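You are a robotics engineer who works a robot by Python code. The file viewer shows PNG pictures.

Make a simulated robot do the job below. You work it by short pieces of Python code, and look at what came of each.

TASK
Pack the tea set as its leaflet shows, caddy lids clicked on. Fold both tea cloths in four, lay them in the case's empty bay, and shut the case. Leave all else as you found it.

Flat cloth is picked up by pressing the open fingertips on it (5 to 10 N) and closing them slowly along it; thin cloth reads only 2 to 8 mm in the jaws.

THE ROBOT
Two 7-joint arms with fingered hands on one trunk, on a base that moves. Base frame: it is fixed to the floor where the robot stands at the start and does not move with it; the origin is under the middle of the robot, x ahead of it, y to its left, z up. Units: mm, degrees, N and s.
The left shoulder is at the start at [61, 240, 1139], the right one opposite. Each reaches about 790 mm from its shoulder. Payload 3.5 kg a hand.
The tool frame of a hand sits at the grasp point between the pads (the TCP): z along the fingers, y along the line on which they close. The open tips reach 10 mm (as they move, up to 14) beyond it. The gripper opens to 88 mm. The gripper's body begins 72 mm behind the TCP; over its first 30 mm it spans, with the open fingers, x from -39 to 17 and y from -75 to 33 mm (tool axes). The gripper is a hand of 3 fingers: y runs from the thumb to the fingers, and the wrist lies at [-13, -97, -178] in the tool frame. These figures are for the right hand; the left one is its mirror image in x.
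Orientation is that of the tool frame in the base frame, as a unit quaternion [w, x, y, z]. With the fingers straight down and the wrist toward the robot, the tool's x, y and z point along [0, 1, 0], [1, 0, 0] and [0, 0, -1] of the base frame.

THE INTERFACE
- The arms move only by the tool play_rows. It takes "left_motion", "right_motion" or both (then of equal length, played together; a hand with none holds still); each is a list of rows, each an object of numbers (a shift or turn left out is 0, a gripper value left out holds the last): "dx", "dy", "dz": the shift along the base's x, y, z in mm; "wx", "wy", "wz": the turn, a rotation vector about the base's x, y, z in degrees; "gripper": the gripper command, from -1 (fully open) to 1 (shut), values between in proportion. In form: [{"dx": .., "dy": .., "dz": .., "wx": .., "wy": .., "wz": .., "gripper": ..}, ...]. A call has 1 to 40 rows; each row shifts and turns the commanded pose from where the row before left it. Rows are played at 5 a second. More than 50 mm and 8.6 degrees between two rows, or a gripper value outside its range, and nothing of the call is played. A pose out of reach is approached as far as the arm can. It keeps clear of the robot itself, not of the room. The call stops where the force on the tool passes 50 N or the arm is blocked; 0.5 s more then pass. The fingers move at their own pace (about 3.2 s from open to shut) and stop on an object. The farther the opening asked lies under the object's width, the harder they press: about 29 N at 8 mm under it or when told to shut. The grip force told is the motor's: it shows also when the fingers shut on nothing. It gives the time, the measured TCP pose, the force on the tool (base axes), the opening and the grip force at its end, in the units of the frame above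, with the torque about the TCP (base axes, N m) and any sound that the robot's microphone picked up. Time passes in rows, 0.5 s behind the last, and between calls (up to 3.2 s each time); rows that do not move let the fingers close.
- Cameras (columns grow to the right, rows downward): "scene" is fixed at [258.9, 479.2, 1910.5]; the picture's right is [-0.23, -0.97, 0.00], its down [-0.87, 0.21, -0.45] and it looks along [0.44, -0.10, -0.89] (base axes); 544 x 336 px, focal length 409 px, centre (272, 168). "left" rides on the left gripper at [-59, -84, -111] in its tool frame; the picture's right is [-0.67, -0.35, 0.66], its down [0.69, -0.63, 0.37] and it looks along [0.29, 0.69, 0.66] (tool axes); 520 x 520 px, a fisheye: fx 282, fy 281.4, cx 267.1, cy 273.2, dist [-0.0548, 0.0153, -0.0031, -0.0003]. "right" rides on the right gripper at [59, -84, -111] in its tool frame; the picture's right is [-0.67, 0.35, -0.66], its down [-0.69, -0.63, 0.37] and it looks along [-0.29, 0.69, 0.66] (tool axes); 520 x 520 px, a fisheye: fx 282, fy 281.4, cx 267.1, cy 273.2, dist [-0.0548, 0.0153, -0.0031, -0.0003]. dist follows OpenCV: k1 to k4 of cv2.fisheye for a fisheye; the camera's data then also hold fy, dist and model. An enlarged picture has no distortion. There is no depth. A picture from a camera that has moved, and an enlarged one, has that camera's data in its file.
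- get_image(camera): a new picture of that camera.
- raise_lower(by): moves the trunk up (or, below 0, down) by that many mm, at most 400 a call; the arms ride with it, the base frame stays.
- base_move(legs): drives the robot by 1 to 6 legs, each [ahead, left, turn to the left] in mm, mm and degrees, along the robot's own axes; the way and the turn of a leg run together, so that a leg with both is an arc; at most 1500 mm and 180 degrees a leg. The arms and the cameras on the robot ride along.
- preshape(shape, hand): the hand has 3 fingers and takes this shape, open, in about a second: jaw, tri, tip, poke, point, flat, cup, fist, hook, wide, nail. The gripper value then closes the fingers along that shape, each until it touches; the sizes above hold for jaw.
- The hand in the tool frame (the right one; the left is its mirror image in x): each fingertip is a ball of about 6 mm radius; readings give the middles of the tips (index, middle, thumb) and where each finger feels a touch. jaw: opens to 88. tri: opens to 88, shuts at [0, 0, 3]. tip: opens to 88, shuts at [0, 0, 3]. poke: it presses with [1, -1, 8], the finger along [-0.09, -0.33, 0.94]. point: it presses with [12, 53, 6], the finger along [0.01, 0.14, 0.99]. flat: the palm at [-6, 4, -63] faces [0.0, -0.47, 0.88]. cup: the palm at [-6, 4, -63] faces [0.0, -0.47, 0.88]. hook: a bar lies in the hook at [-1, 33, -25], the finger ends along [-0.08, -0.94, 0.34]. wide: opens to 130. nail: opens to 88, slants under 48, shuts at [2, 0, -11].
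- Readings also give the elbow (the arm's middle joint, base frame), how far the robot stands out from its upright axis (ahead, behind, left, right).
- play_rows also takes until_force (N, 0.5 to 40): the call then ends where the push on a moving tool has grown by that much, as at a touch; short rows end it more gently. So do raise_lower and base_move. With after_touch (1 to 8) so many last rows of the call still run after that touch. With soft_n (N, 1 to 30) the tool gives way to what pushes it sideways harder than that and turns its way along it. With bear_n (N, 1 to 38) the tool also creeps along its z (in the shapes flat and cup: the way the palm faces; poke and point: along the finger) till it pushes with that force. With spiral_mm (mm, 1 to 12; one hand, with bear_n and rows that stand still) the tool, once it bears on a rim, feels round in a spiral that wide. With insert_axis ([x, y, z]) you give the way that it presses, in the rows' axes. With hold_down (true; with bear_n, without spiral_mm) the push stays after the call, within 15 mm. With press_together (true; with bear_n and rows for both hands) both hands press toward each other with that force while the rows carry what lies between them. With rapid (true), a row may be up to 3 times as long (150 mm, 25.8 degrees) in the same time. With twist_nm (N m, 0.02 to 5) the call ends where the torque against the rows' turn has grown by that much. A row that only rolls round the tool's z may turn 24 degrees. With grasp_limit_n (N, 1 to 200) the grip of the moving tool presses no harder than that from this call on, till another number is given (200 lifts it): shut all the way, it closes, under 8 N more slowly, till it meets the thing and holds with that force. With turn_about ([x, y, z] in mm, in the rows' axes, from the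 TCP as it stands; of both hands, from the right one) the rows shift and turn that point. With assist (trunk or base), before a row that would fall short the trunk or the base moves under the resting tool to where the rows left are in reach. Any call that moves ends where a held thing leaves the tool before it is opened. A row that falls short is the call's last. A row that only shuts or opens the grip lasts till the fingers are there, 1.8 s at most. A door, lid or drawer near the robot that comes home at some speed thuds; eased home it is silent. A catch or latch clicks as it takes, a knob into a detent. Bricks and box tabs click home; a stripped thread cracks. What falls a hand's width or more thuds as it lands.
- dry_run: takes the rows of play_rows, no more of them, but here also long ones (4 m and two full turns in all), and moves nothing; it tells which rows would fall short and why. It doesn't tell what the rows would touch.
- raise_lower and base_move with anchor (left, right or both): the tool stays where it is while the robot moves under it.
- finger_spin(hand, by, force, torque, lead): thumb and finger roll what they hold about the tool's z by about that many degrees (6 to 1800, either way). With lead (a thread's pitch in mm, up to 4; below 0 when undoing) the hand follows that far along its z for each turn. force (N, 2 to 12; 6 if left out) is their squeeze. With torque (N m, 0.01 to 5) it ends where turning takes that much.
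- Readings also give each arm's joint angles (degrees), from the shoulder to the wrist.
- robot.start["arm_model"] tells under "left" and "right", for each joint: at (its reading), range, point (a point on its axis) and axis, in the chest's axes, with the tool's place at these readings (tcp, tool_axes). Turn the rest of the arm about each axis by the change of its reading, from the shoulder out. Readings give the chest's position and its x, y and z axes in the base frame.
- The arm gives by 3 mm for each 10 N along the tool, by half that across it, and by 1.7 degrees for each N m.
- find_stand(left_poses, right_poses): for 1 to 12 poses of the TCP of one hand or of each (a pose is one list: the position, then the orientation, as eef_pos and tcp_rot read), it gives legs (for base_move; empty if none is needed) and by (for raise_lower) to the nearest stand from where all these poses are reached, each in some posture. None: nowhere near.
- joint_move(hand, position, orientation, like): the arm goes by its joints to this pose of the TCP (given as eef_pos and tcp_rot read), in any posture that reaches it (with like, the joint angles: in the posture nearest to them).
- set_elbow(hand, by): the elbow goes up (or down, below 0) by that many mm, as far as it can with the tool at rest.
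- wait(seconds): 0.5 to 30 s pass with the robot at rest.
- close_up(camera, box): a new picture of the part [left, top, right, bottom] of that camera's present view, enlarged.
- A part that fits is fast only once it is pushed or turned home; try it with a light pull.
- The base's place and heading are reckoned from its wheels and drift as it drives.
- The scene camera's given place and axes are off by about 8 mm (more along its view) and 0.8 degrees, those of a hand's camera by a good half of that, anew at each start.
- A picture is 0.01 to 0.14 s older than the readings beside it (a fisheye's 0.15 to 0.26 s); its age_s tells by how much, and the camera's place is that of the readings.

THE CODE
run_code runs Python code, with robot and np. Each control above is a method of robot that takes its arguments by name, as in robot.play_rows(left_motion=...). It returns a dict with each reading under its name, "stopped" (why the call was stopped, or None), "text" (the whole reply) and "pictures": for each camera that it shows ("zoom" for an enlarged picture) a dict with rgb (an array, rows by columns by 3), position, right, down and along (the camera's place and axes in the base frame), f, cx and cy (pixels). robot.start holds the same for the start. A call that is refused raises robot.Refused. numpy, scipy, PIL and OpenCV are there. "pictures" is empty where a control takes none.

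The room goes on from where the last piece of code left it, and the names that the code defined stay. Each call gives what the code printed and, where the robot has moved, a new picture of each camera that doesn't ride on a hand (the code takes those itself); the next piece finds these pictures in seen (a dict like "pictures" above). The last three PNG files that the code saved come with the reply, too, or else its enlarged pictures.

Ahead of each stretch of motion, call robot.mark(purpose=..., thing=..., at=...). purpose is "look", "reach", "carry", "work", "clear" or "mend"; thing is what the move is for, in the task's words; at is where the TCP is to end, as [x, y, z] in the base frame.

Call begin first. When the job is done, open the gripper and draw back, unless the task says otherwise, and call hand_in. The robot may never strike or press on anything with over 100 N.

Request:
begin()

```text
The code runs in /workdir/runs/start0.
time_s: 0.0
left_eef_pos: [393.6, 335.6, 1155.5]
left_tcp_rot: [0.0, 0.708, 0.706, 0.001]
left_force: [0.0, 0.0, 0.0]
left_wrist_torque: [0.0, 0.0, 0.0]
left_finger_gap: 87.6
left_grip_force: 0.0
left_shape: jaw
left_fingertips: [[-5.3, 48.9, 2.0], [8.3, 50.9, 2.8], [-0.1, -49.7, 1.5]]
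left_joint angles: [21.1, 102.8, 24.2, 125.0, 127.4, -101.8, 76.6]
left_elbow: [102.0, 528.0, 1222.0]
right_eef_pos: [405.1, 13.7, 1150.9]
right_tcp_rot: [-0.001, 0.707, 0.707, -0.001]
right_force: [0.0, 0.0, 0.0]
right_wrist_torque: [0.0, 0.0, 0.0]
right_finger_gap: 87.6
right_grip_force: 0.0
right_shape: jaw
right_fingertips: [[5.3, 48.9, 1.8], [-9.4, 50.1, 3.1], [-0.1, -49.7, 0.7]]
right_joint angles: [133.5, 45.8, -82.0, 114.7, -121.0, 102.6, -113.6]
right_elbow: [301.0, -287.0, 1358.0]
trunk travel left (down, up): [-220.0, 234.0]
robot x, y, heading: [-0.5, 3.0, 0.2]
stands out: [470.0, 230.0, 600.0, 340.0]
chest position: [16.7, 1.6, 1143.1]
chest axes: [[0.989, -0.0002, -0.1478], [0.0, 1.0, -0.0014], [0.1478, 0.0013, 0.989]]
at 0 s; pictures: scene
```

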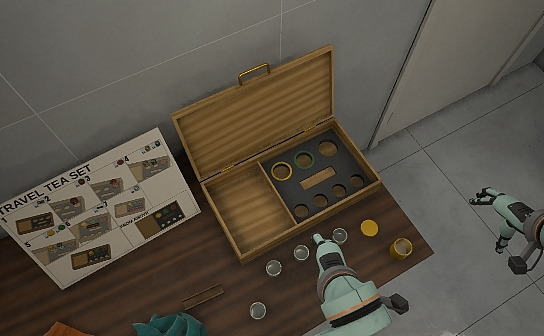

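```python
from PIL import Image
import json
print(robot.start.keys())
print(robot.start['arm_model'])
def save(p,name,scale=1):
    im=Image.fromarray(np.asarray(p['rgb']).astype(np.uint8))
    if scale!=1: im=im.resize((int(im.width*scale),int(im.height*scale)),Image.LANCZOS)
    im.save(name)
r=robot.close_up(camera='scene',box=[0,120,210,300]); p=r['pictures']['zoom']; print(p['rgb'].shape, {k:v for k,v in p.items() if k!='rgb'}); save(p,'a.png')
r=robot.get_image(camera='left'); p=r['pictures']['left']; save(p,'b.png',1.5); print({k:v for k,v in p.items() if k!='rgb'})
r=robot.get_image(camera='right'); p=r['pictures']['right']; save(p,'c.png',1.5); print({k:v for k,v in p.items() if k!='rgb'})
```

```text
dict_keys(['stopped', 'text', 'time_s', 'left_eef_pos', 'left_tcp_rot', 'left_force', 'left_wrist_torque', 'left_finger_gap', 'left_grip_force', 'left_shape', 'left_fingertips', 'left_joint angles', 'left_elbow', 'right_eef_pos', 'right_tcp_rot', 'right_force', 'right_wrist_torque', 'right_finger_gap', 'right_grip_force', 'right_shape', 'right_fingertips', 'right_joint angles', 'right_elbow', 'trunk travel left (down, up)', 'robot x, y, heading', 'stands out', 'chest position', 'chest axes', 'pictures', 'arm_model'])
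{'left': {'at': [21.1, 102.84, 24.18, 125.0, 127.37, -101.79, 76.59], 'range': [[-66.0, 170.0], [-23.0, 147.0], [-147.0, 147.0], [2.0, 144.0], [-164.0, 164.0], [-164.0, 164.0], [-172.0, 172.0]], 'point': [[37.0, 171.5, 1.1], [44.2, 238.5, 2.5], [46.6, 326.4, 23.1], [72.4, 526.3, 91.2], [135.9, 481.7, 147.6], [244.8, 344.4, 231.8], [284.2, 344.6, 193.4]], 'axis': [[0.0009, -0.9549, -0.2968], [0.9321, -0.1067, 0.3461], [-0.0265, -0.9732, -0.2285], [0.7113, 0.1423, -0.6884], [-0.5602, 0.7063, -0.4329], [-0.9462, -0.1988, -0.2553], [-0.7162, -0.0031, 0.6979]], 'slides': [False, False, False, False, False, False, False], 'tcp': [367.6, 332.5, 70.7], 'tool_axes': [[0.0007, 1.0, 0.0052], [0.9884, -0.0015, 0.152], [0.152, 0.005, -0.9884]]}, 'right': {'at': [133.49, 45.8, -81.97, 114.75, -121.0, 102.64, -113.6], 'range': [[-66.0, 170.0], [-23.0, 147.0], [-147.0, 147.0], [2.0, 144.0], [-164.0, 164.0], [-164.0, 164.0], [-172.0, 172.0]], 'point': [[37.1, -174.6, 0.7], [51.5, -232.1, 32.7], [108.8, -257.3, 97.8], [249.9, -288.7, 254.0], [265.7, -194.2, 259.9], [257.7, -2.6, 228.4], [296.9, -2.5, 189.9]], 'axis': [[-0.0005, -0.9557, 0.2942], [0.69, -0.2133, -0.6917], [0.6352, -0.2798, 0.7199], [-0.7317, 0.0805, 0.6768], [-0.0413, 0.9859, -0.1619], [-0.1993, 0.3485, -0.9159], [0.7136, 0.0022, -0.7006]], 'slides': [False, False, False, False, False, False, False], 'tcp': [379.9, 10.6, 66.9], 'tool_axes': [[-0.0008, 1.0, 0.0023], [0.9889, 0.0005, 0.1483], [0.1483, 0.0024, -0.989]]}}
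(336, 544, 3) {'position': array([ 258.9,  479.2, 1910.5]), 'right': array([-0.2341, -0.9722,  0.    ]), 'down': array([-0.8691,  0.2093, -0.4482]), 'along': array([ 0.4357, -0.1049, -0.8939]), 'f': 763.9, 'cx': 507.7, 'cy': 89.6, 'age_s': 0.064}
{'position': array([ 309.2,  277.8, 1266.5]), 'right': array([-0.3488, -0.6682, -0.6571]), 'down': array([-0.6278,  0.6872, -0.3656]), 'along': array([ 0.6958,  0.285 , -0.6592]), 'f': 282.0, 'cx': 267.1, 'cy': 273.2, 'fy': 281.4, 'dist': array([-0.0548,  0.0153, -0.0031, -0.0003]), 'model': 'fisheye', 'age_s': 0.181}
{'position': array([ 321. ,   73.4, 1261.9]), 'right': array([ 0.3504, -0.6691,  0.6554]), 'down': array([-0.6302, -0.6862, -0.3635]), 'along': array([ 0.6929, -0.2857, -0.6621]), 'f': 282.0, 'cx': 267.1, 'cy': 273.2, 'fy': 281.4, 'dist': array([-0.0548,  0.0153, -0.0031, -0.0003]), 'model': 'fisheye', 'age_s': 0.215}
at 0 s; pictures: a.png, b.png, c.png
```

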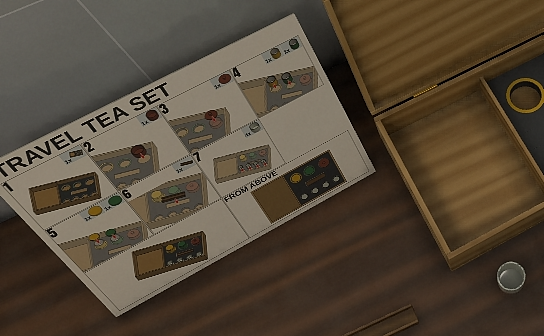

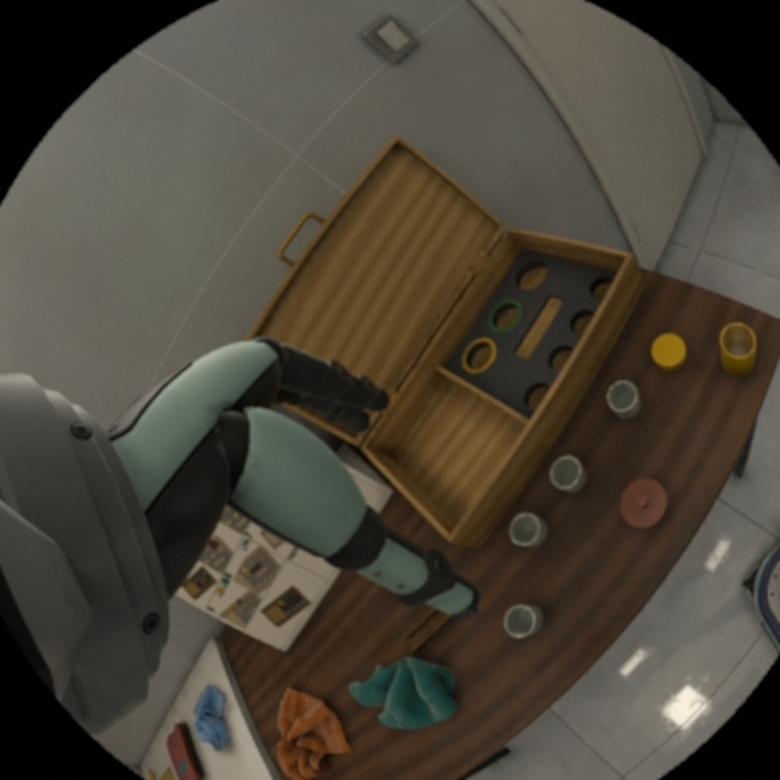

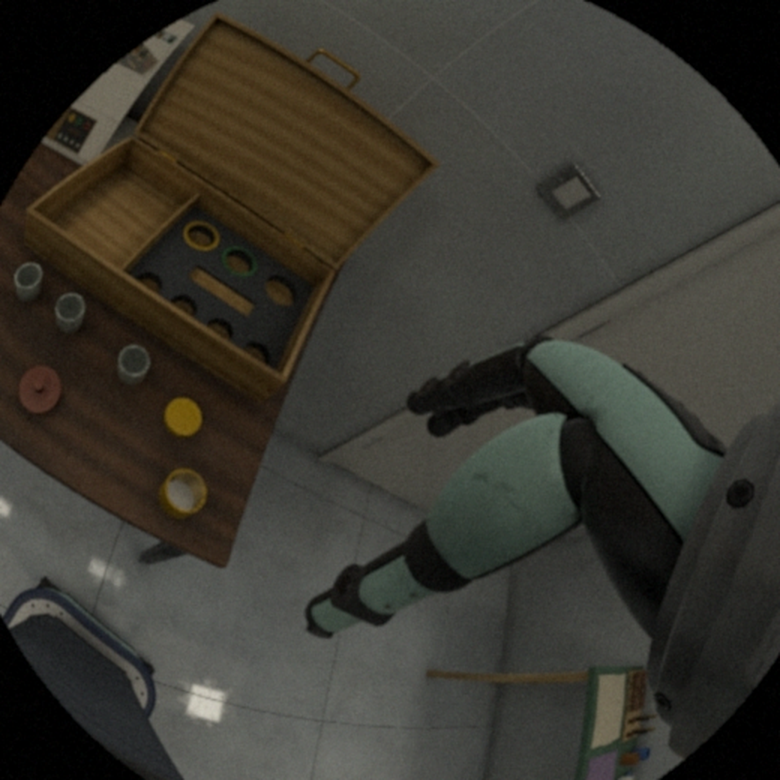

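```python
import cv2
def zoom(cam,box,name,scale=2):
    r=robot.close_up(camera=cam,box=box); p=r['pictures']['zoom']; save(p,name,scale); return p
zoom('scene',[0,180,90,240],'a.png',2)
zoom('scene',[80,135,170,200],'b.png',2)
zoom('scene',[15,212,115,275],'c.png',2)
```

```text
at 0 s; pictures: a.png, b.png, c.png
```

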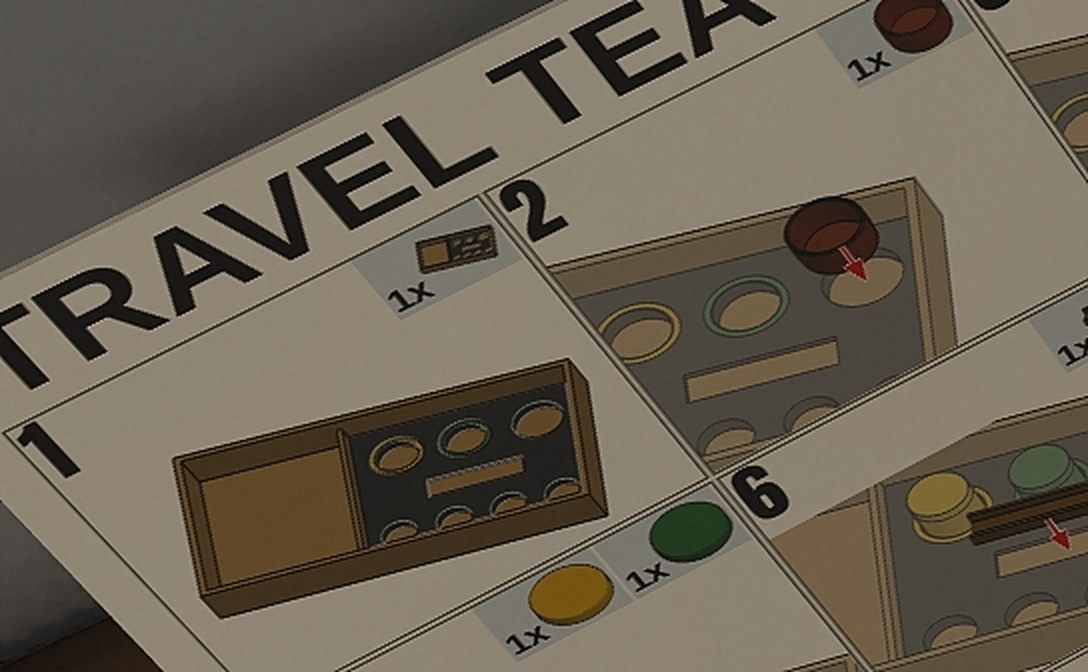

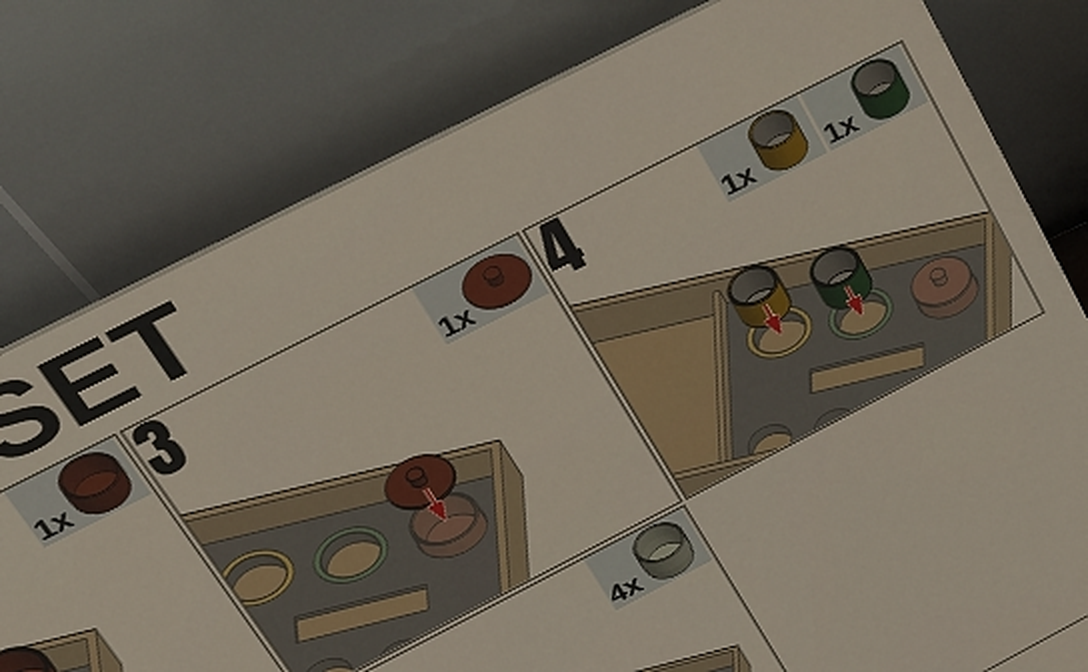

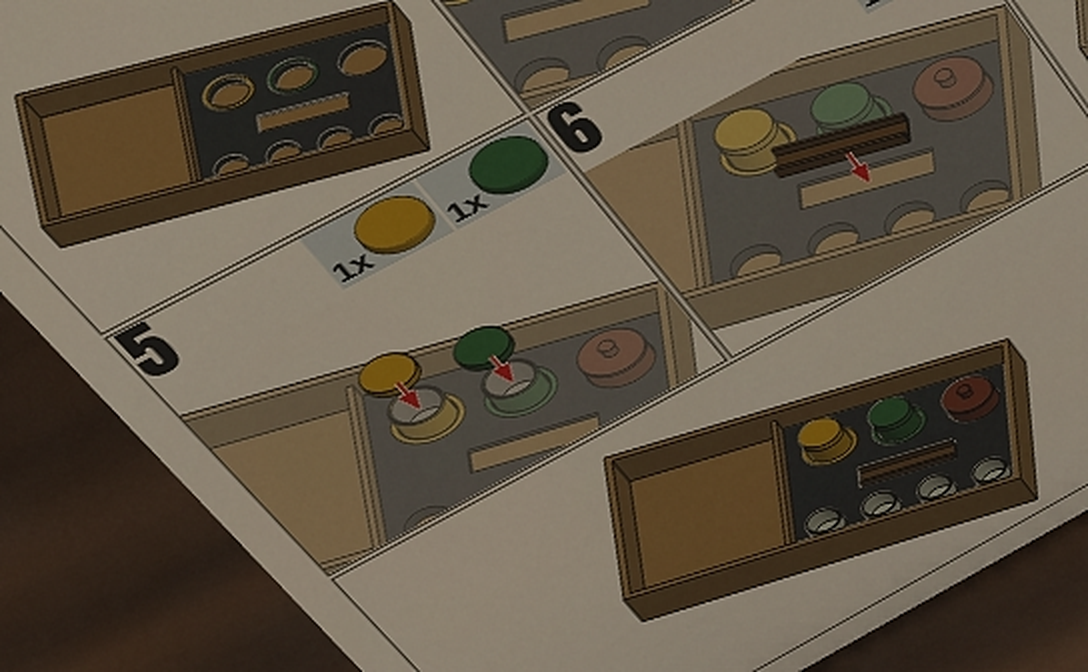

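```python
zoom('scene',[65,180,190,260],'a.png',2)
zoom('scene',[230,200,440,330],'b.png',2)
zoom('left',[150,300,520,520],'c.png',2)
```

```text
at 0 s; pictures: a.png, b.png, c.png
```

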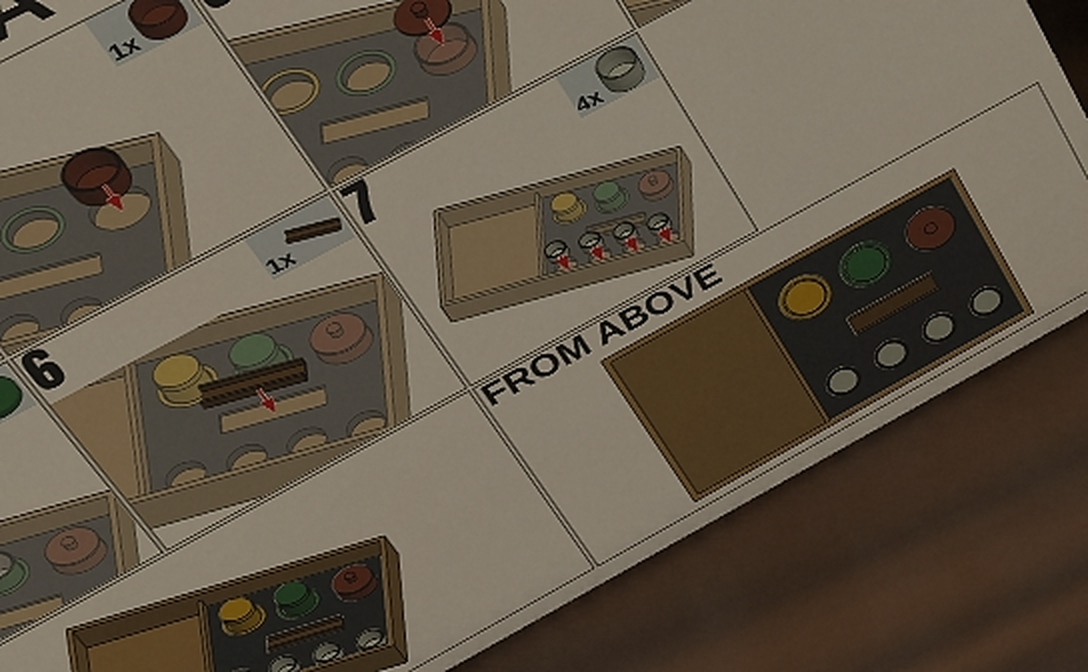

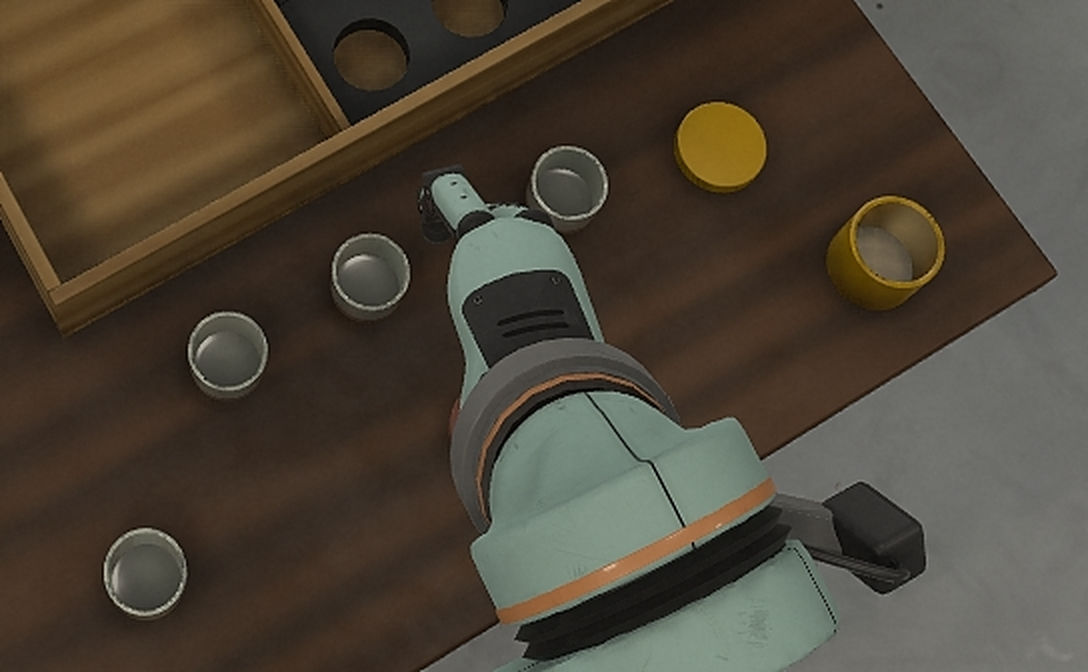

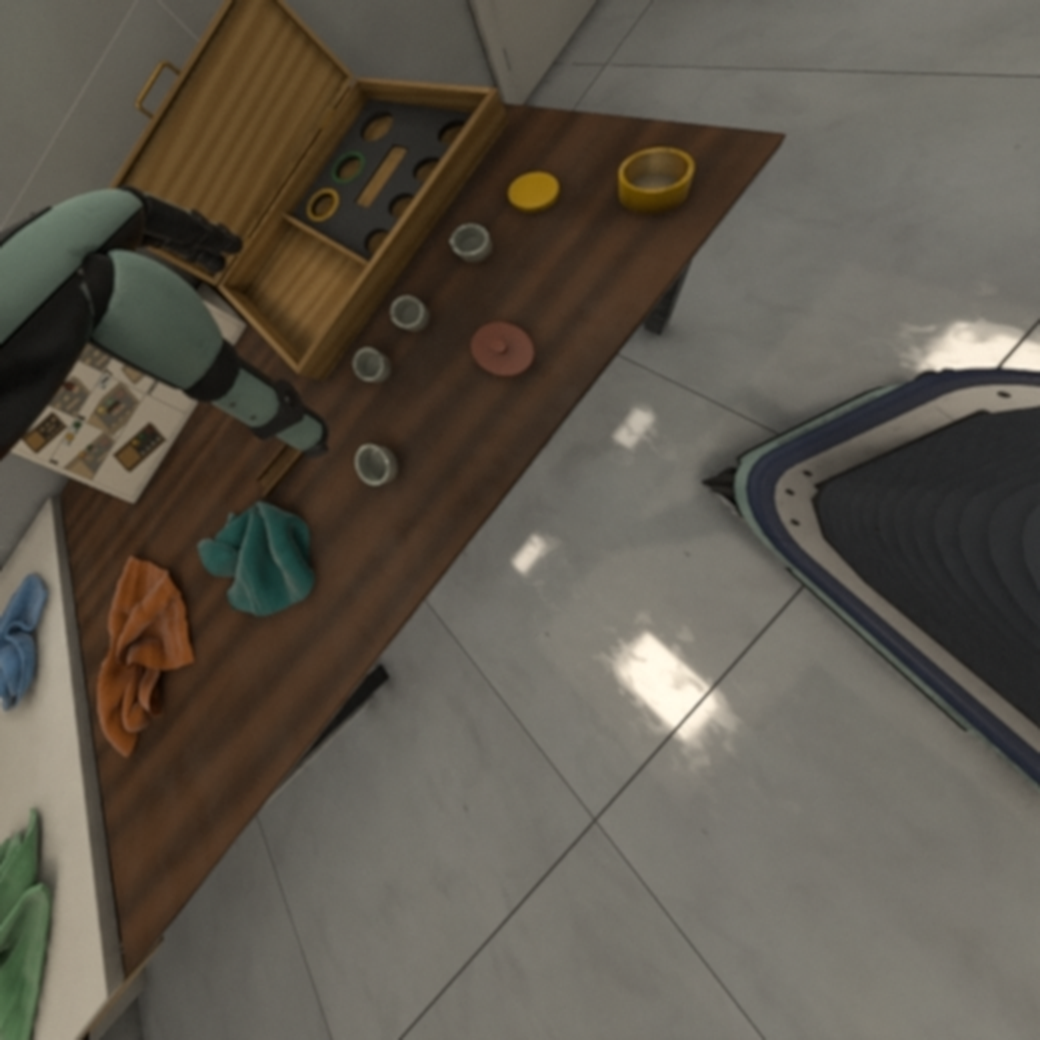

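```python
zoom('left',[160,410,330,520],'a.png',1)
zoom('left',[60,400,200,520],'b.png',1)
zoom('scene',[30,270,230,336],'c.png',2)
```

```text
at 0 s; pictures: a.png, b.png, c.png
```

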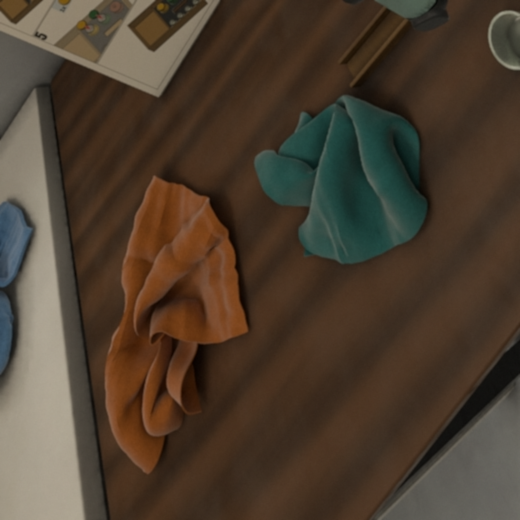

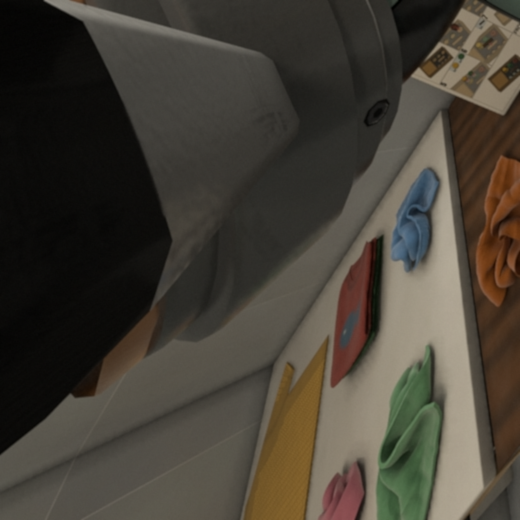

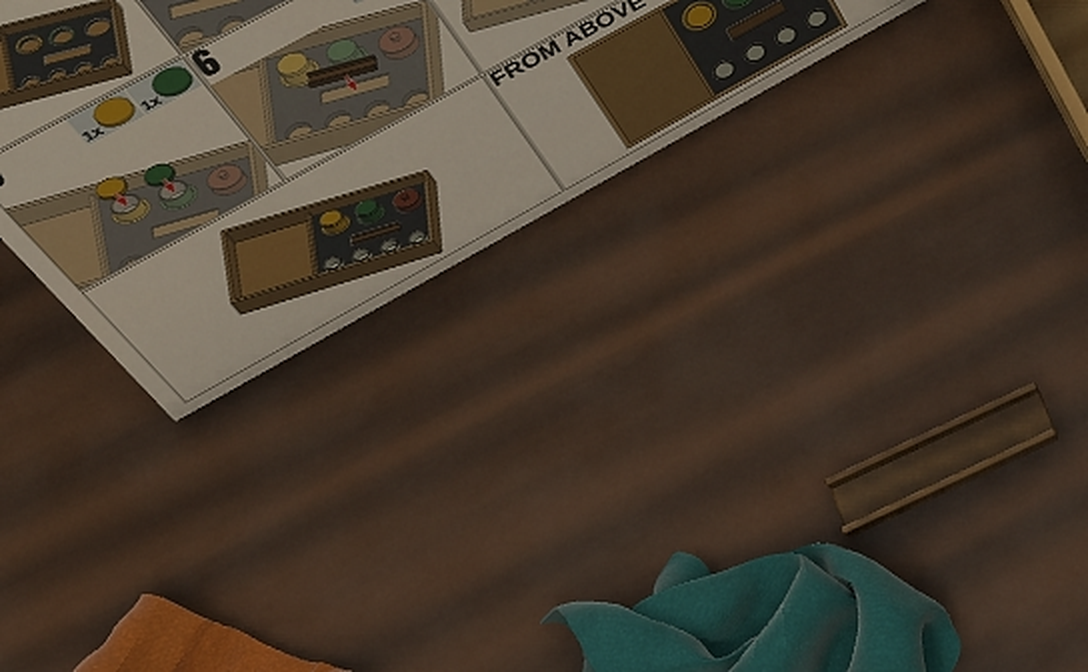

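```python
def ray(p,u,v):
    if p.get('model')=='fisheye':
        K=np.array([[p['f'],0,p['cx']],[0,p['fy'],p['cy']],[0,0,1.]])
        xd=(u-p['cx'])/p['f']; yd=(v-p['cy'])/p['fy']; td=np.hypot(xd,yd); k=p['dist']; t=td
        for i in range(30):
            t=t-(t*(1+k[0]*t**2+k[1]*t**4+k[2]*t**6+k[3]*t**8)-td)/(1+3*k[0]*t**2+5*k[1]*t**4+7*k[2]*t**6+9*k[3]*t**8)
        s=np.sin(t)/max(td,1e-9); d=np.array([xd*s,yd*s,np.cos(t)])
    else:
        d=np.array([(u-p['cx'])/p['f'],(v-p['cy'])/p.get('fy',p['f']),1.])
    w=d[0]*np.array(p['right'])+d[1]*np.array(p['down'])+d[2]*np.array(p['along'])
    return np.array(p['position'],float),w/np.linalg.norm(w)
def onz(p,u,v,z):
    o,d=ray(p,u,v); return o+d*(z-o[2])/d[2]
def proj(p,X):
    X=np.atleast_2d(np.array(X,float))-np.array(p['position'])
    x=X@np.array(p['right']);y=X@np.array(p['down']);z=X@np.array(p['along'])
    if p.get('model')=='fisheye':
        r=np.hypot(x,y);t=np.arctan2(r,z);k=p['dist'];td=t*(1+k[0]*t**2+k[1]*t**4+k[2]*t**6+k[3]*t**8)
        return np.stack([p['cx']+p['f']*td*x/r,p['cy']+p['fy']*td*y/r],1)
    return np.stack([p['cx']+p['f']*x/z,p['cy']+p.get('fy',p['f'])*y/z],1)
def tri(*obs):
    A=np.zeros((3,3));b=np.zeros(3);R=[]
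    for p,u,v in obs:
        o,d=ray(p,u,v);M=np.eye(3)-np.outer(d,d);A+=M;b+=M@o;R.append((o,M))
    X=np.linalg.solve(A,b)
    return X.round(1),[round(float(np.linalg.norm(M@(X-o))),1) for o,M in R]
S0=robot.get_image(camera='scene')['pictures']['scene']
L0=robot.get_image(camera='left')['pictures']['left']
R0=robot.get_image(camera='right')['pictures']['right']
print('ylid',tri((S0,369,228),(L0,669/1.5,351/1.5),(R0,183/1.5,416/1.5)))
print('table corner',tri((S0,434,253),(R0,227/1.5,567/1.5)))
print('cup',tri((S0,340,235),(L0,624/1.5,396/1.5),(R0,134/1.5,360/1.5)))
print('lid corner',tri((S0,332,45),(L0,398/1.5,139/1.5),(R0,437/1.5,164/1.5)))
print('case corner',tri((S0,381,180),(L0,634/1.5,254/1.5),(R0,283/1.5,380/1.5)))
print('case corner',tri((S0,240,257),(L0,449/1.5,538/1.5),(R0,28/1.5,212/1.5)))
zoom('right',[0,140,200,400],'a.png',2)
zoom('right',[0,0,160,160],'b.png',2)
zoom('scene',[160,30,440,290],'c.png',2)
```

```text
ylid (array([561. , 115. , 749.2]), [5.5, 2.4, 3.9])
table corner (array([449.4, -53.4, 728.8]), [4.2, 4.2])
cup (array([551.9, 211. , 777.5]), [6.0, 2.2, 4.1])
lid corner (array([1004.2,  135.6, 1052.2]), [6.9, 5.6, 4.1])
case corner (array([679.2,  45.6, 803.4]), [4.6, 2.2, 4.3])
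case corner (array([547.7, 499.3, 814.2]), [4.5, 3.2, 6.6])
at 0 s; pictures: a.png, b.png, c.png
```

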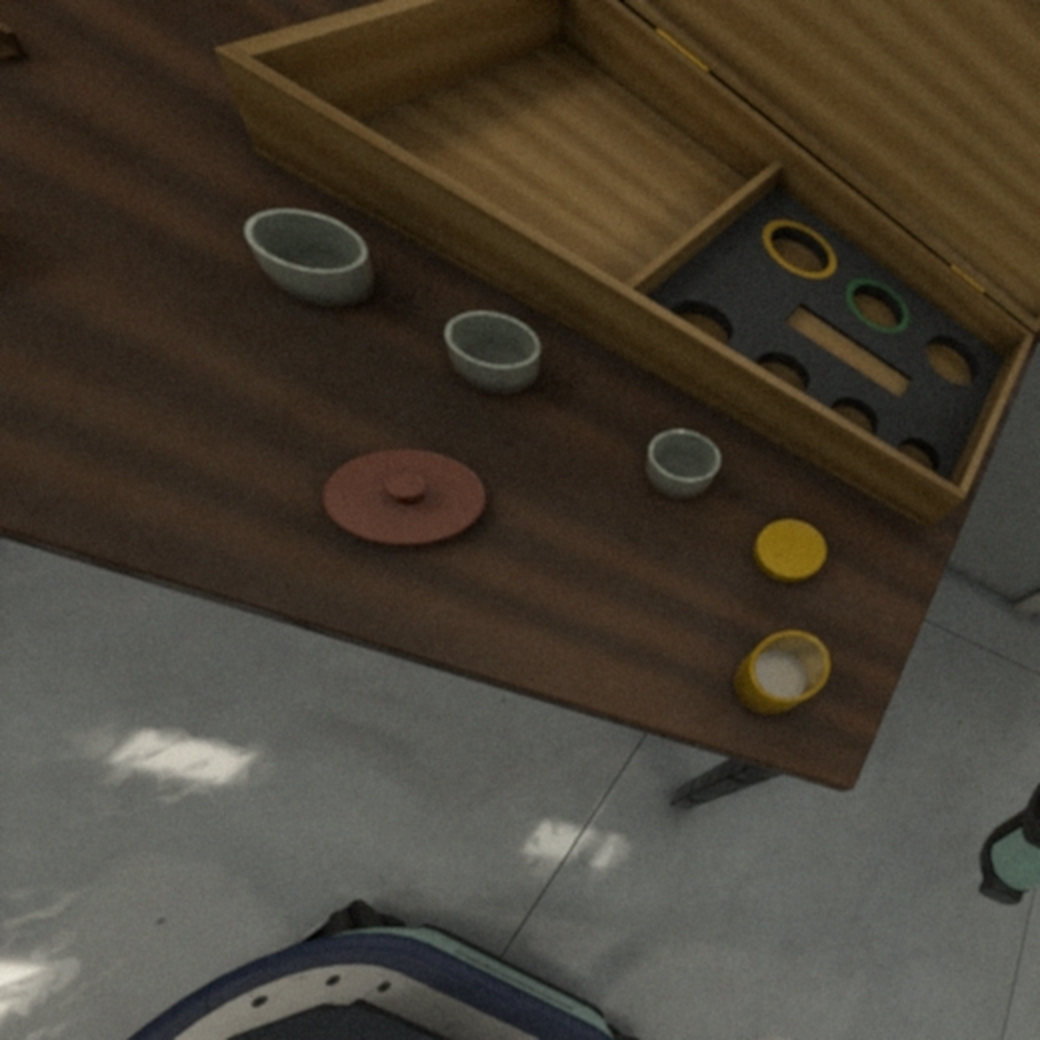

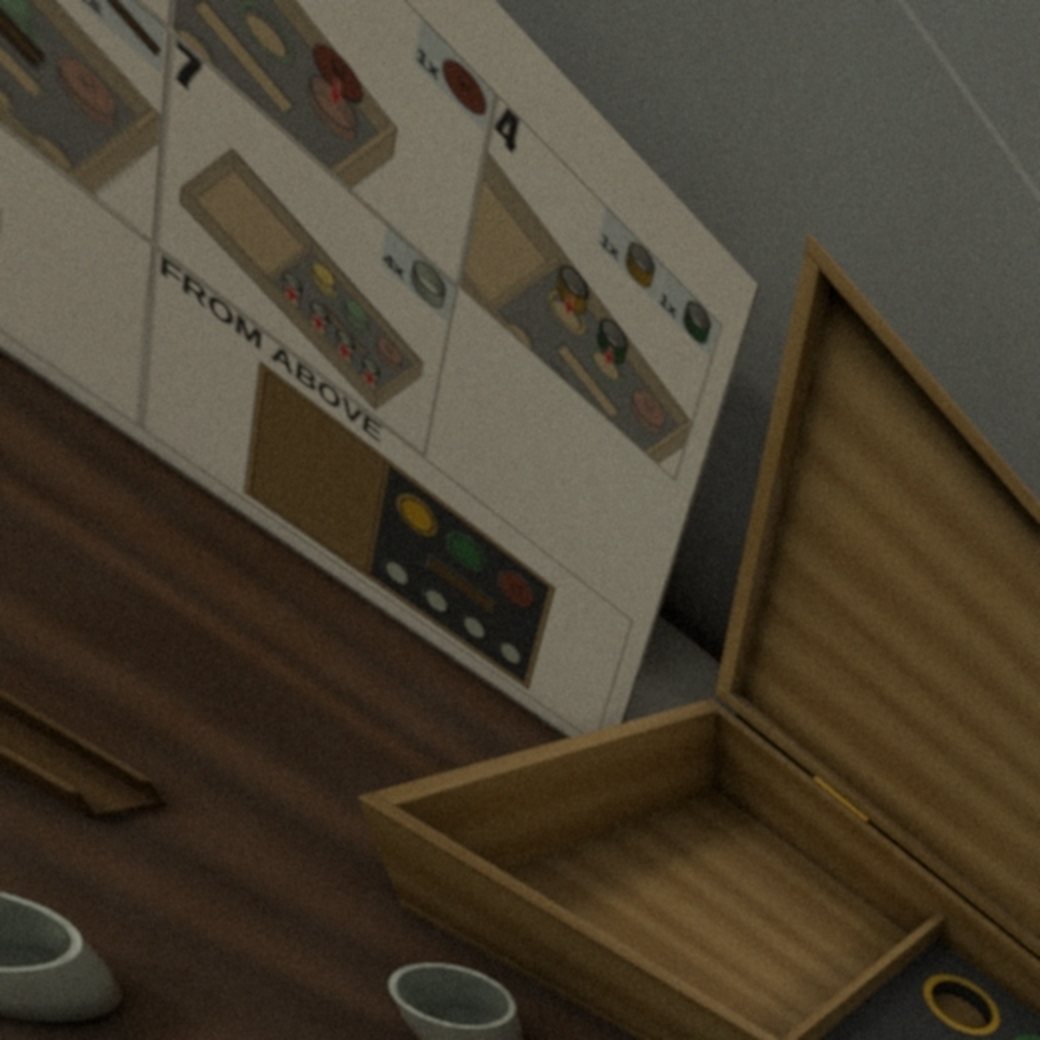

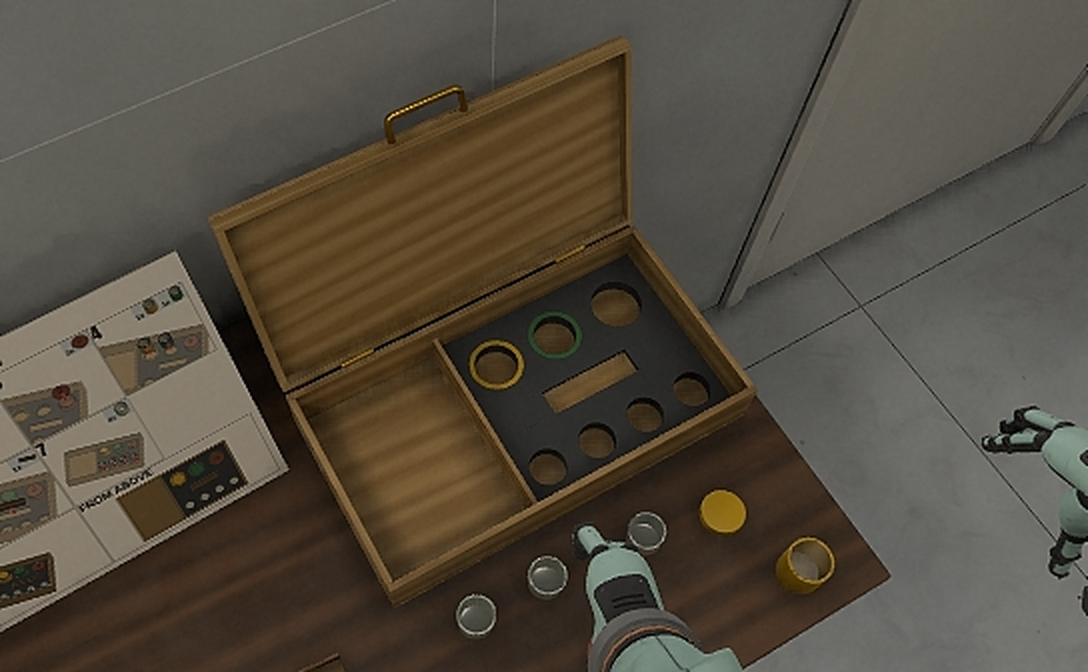

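```python
zoom('right',[280,400,480,520],'a.png',2)
zoom('left',[80,420,220,520],'b.png',2)
zoom('right',[0,300,260,520],'c.png',2)
```

```text
at 0 s; pictures: a.png, b.png, c.png
```

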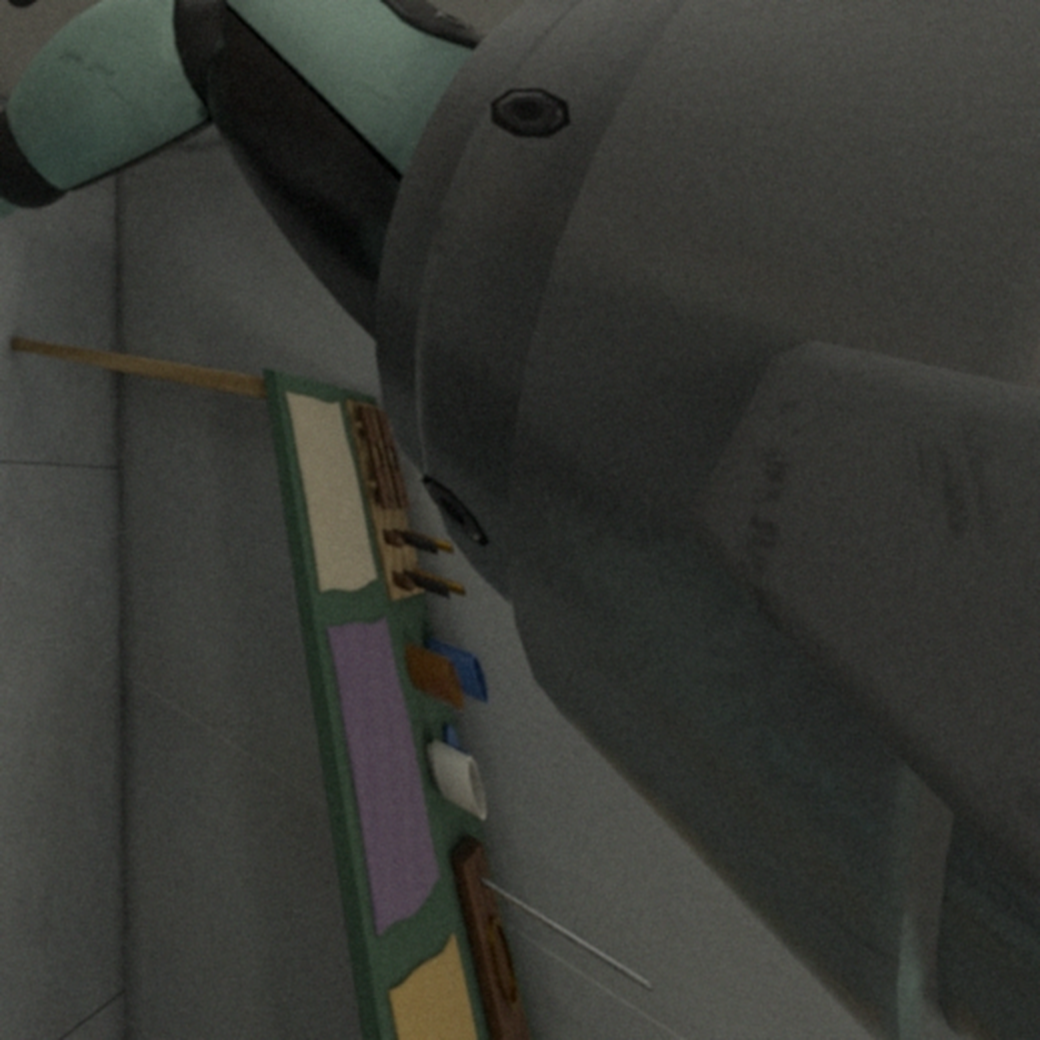

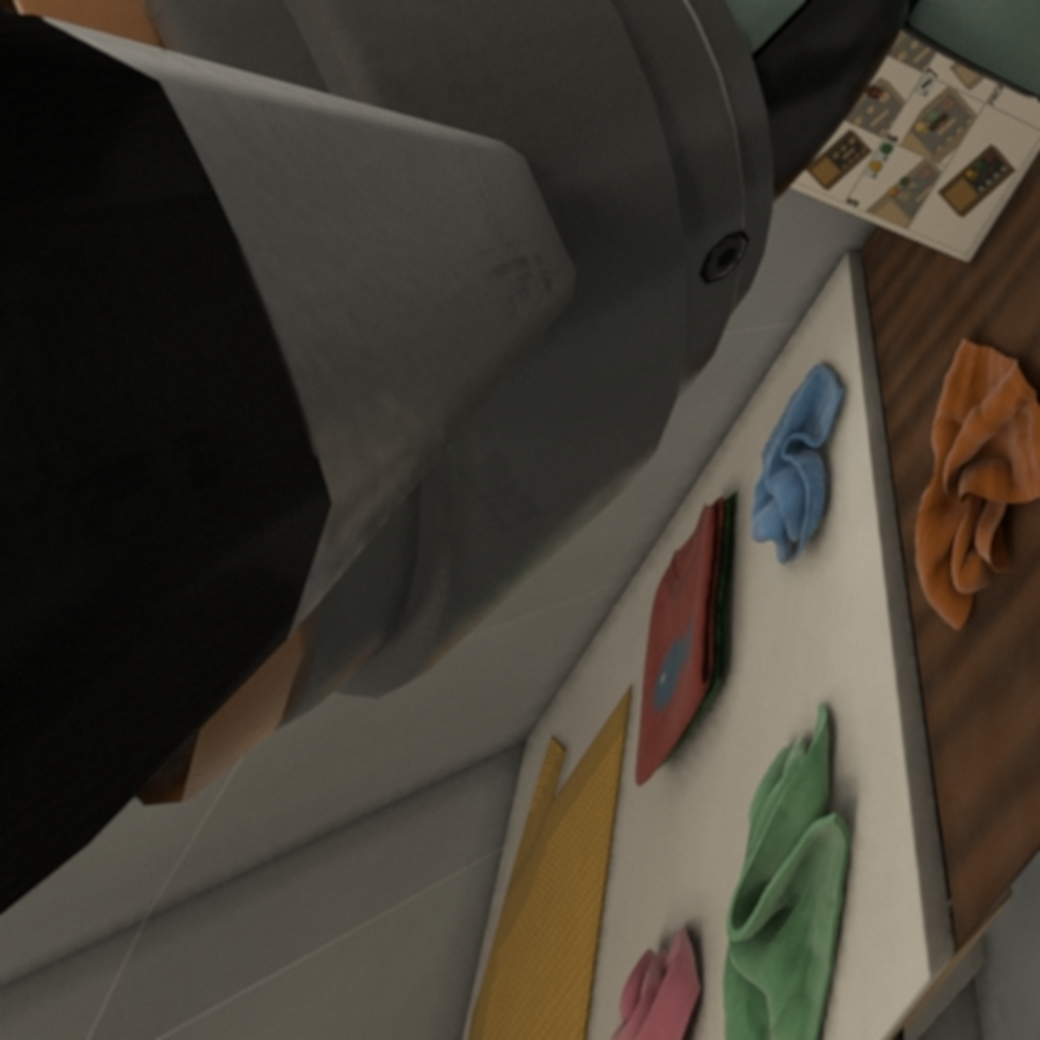

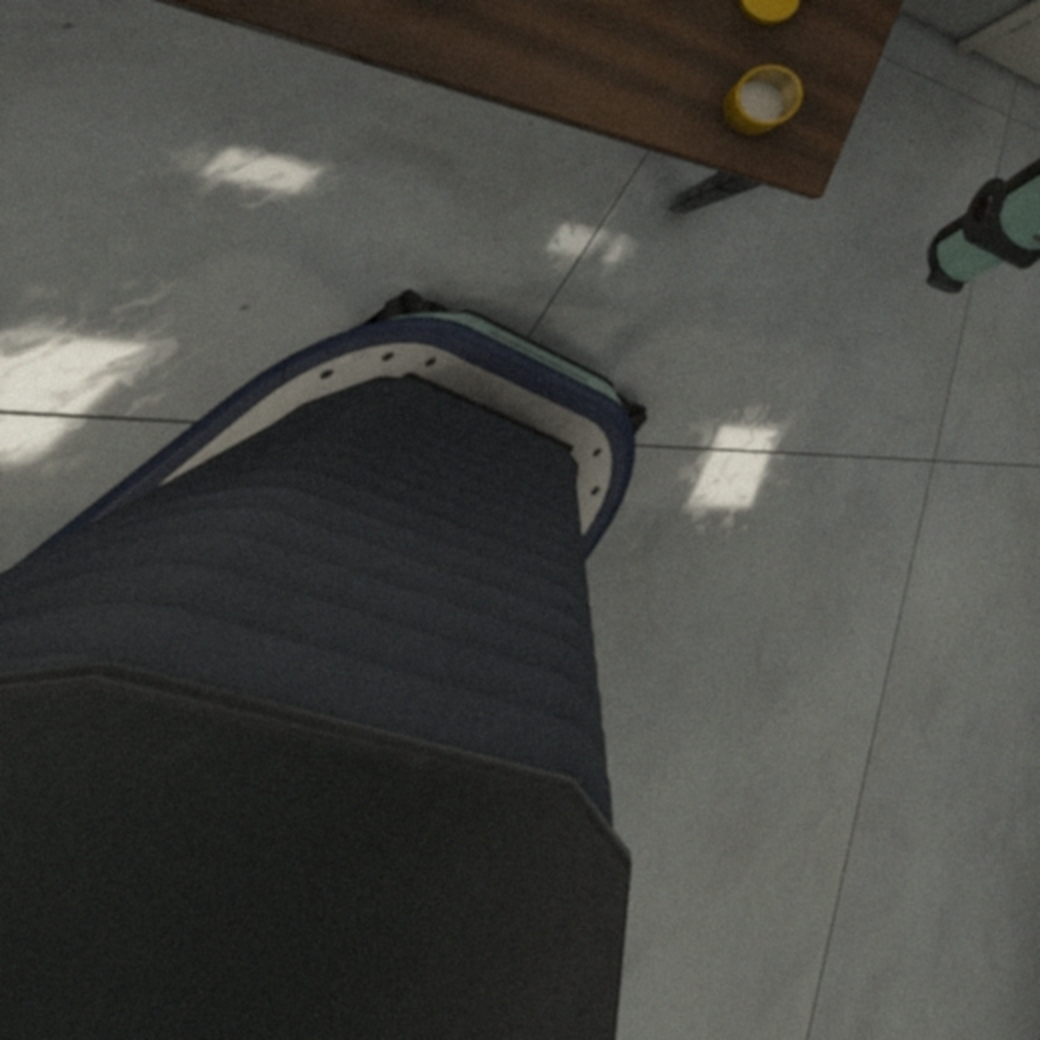

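```python
def topview(p,z,xr,yr,res=1.0,grid=100,name=None,gain=1.0):
    xs=np.arange(xr[1],xr[0],-res); ys=np.arange(yr[1],yr[0],-res)
    Y,X=np.meshgrid(ys,xs)
    P=np.stack([X.ravel(),Y.ravel(),np.full(X.size,z)],1)
    uv=proj(p,P).astype(np.float32)
    if p.get('model')!='fisheye':
        bad=((P-p['position'])@p['along'])<=0; uv[bad]=-10
    im=cv2.remap(np.asarray(p['rgb']).astype(np.uint8),uv[:,0].reshape(X.shape),uv[:,1].reshape(X.shape),cv2.INTER_CUBIC)
    im=np.clip(im.astype(float)*gain,0,255).astype(np.uint8).copy()
    if grid:
        ov=im.copy()
        for x in np.arange(np.ceil(xr[0]/grid)*grid,xr[1],grid):
            r=int(round((xr[1]-x)/res)); cv2.line(ov,(0,r),(im.shape[1],r),(255,255,255),1)
        for y in np.arange(np.ceil(yr[0]/grid)*grid,yr[1],grid):
            c=int(round((yr[1]-y)/res)); cv2.line(ov,(c,0),(c,im.shape[0]),(255,255,255),1)
        im=cv2.addWeighted(im,0.75,ov,0.25,0)
        for x in np.arange(np.ceil(xr[0]/grid)*grid,xr[1],grid):
            r=int(round((xr[1]-x)/res)); cv2.putText(im,str(int(x)),(2,r-2),cv2.FONT_HERSHEY_SIMPLEX,0.4,(255,255,0),1)
        for y in np.arange(np.ceil(yr[0]/grid)*grid,yr[1],grid):
            c=int(round((yr[1]-y)/res)); cv2.putText(im,str(int(y)),(c+2,12),cv2.FONT_HERSHEY_SIMPLEX,0.4,(255,255,0),1)
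    if name: Image.fromarray(im).save(name)
    return im
topview(L0,735,(-200,1200),(-300,1900),2,100,'a.png',1.4)
topview(S0,735,(100,1200),(-300,1400),1.5,100,'b.png',1.4)
topview(R0,735,(-1000,1400),(-3000,1000),4,200,'c.png',1.4);
```

```text
at 0 s; pictures: a.png, b.png, c.png
```

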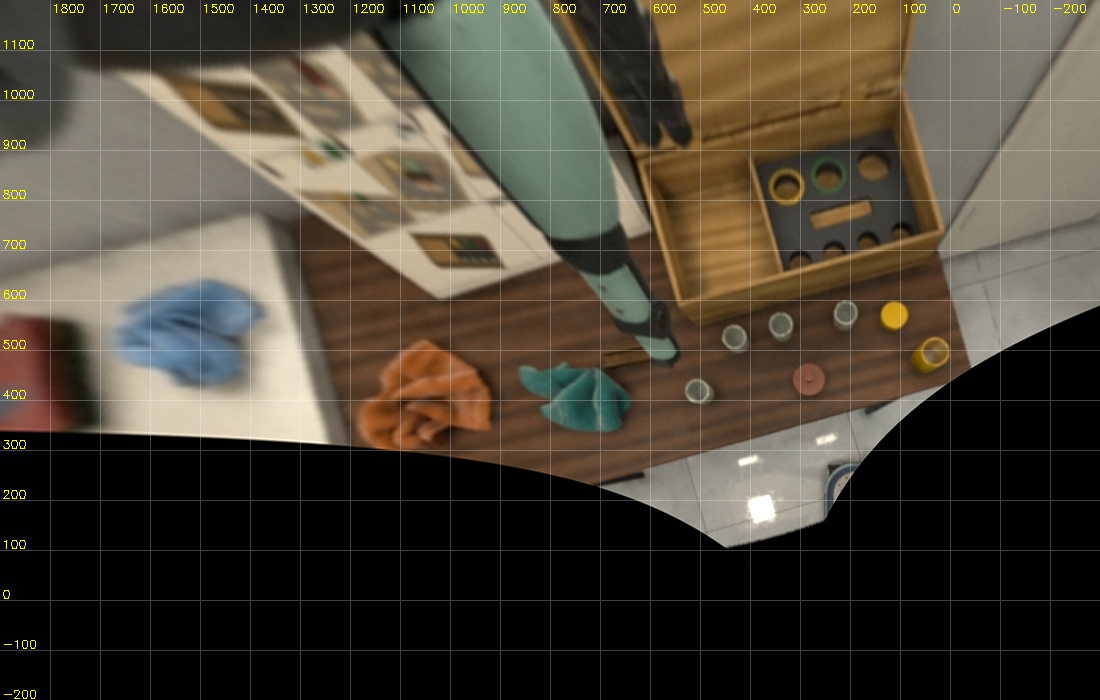

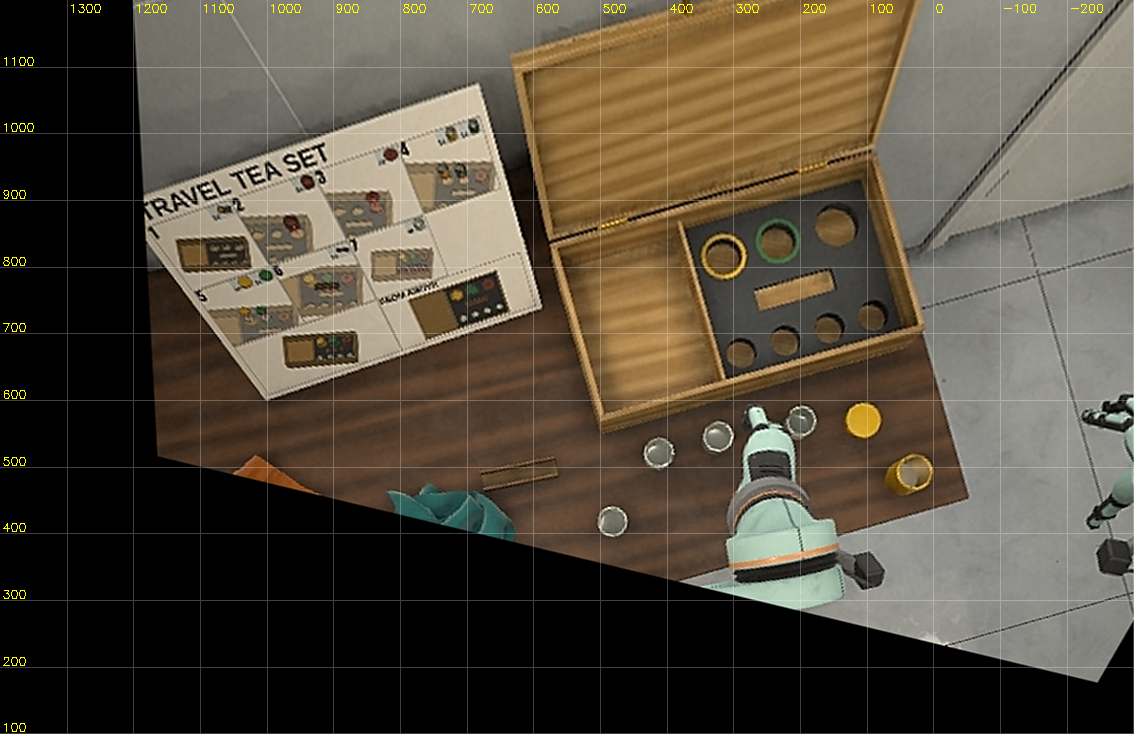

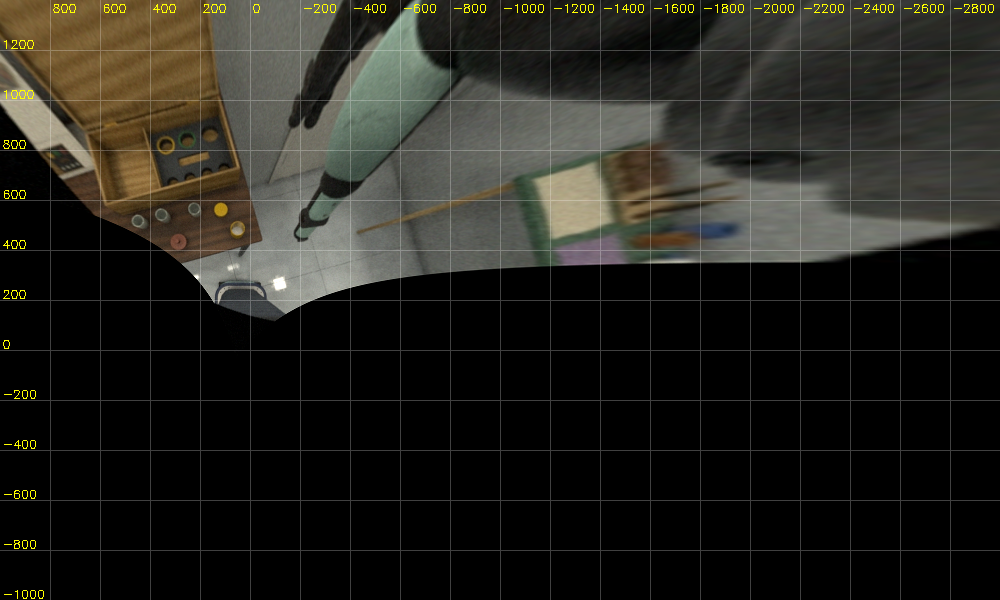

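```python
for i,(c,b) in enumerate([('left',[100,480,420,520]),('right',[150,480,420,520]),('left',[480,150,520,420])]):
    p=zoom(c,b,'abc'[i]+'.png',2); print(p['f'],p['cx'],p['cy'],p['along'])
```

```text
243.3 278.0 -2.0 [ 0.6958  0.285  -0.6592]
309.0 212.7 -134.4 [ 0.6929 -0.2857 -0.6621]
301.3 -126.4 228.3 [ 0.6958  0.285  -0.6592]
at 0 s; pictures: a.png, b.png, c.png
```

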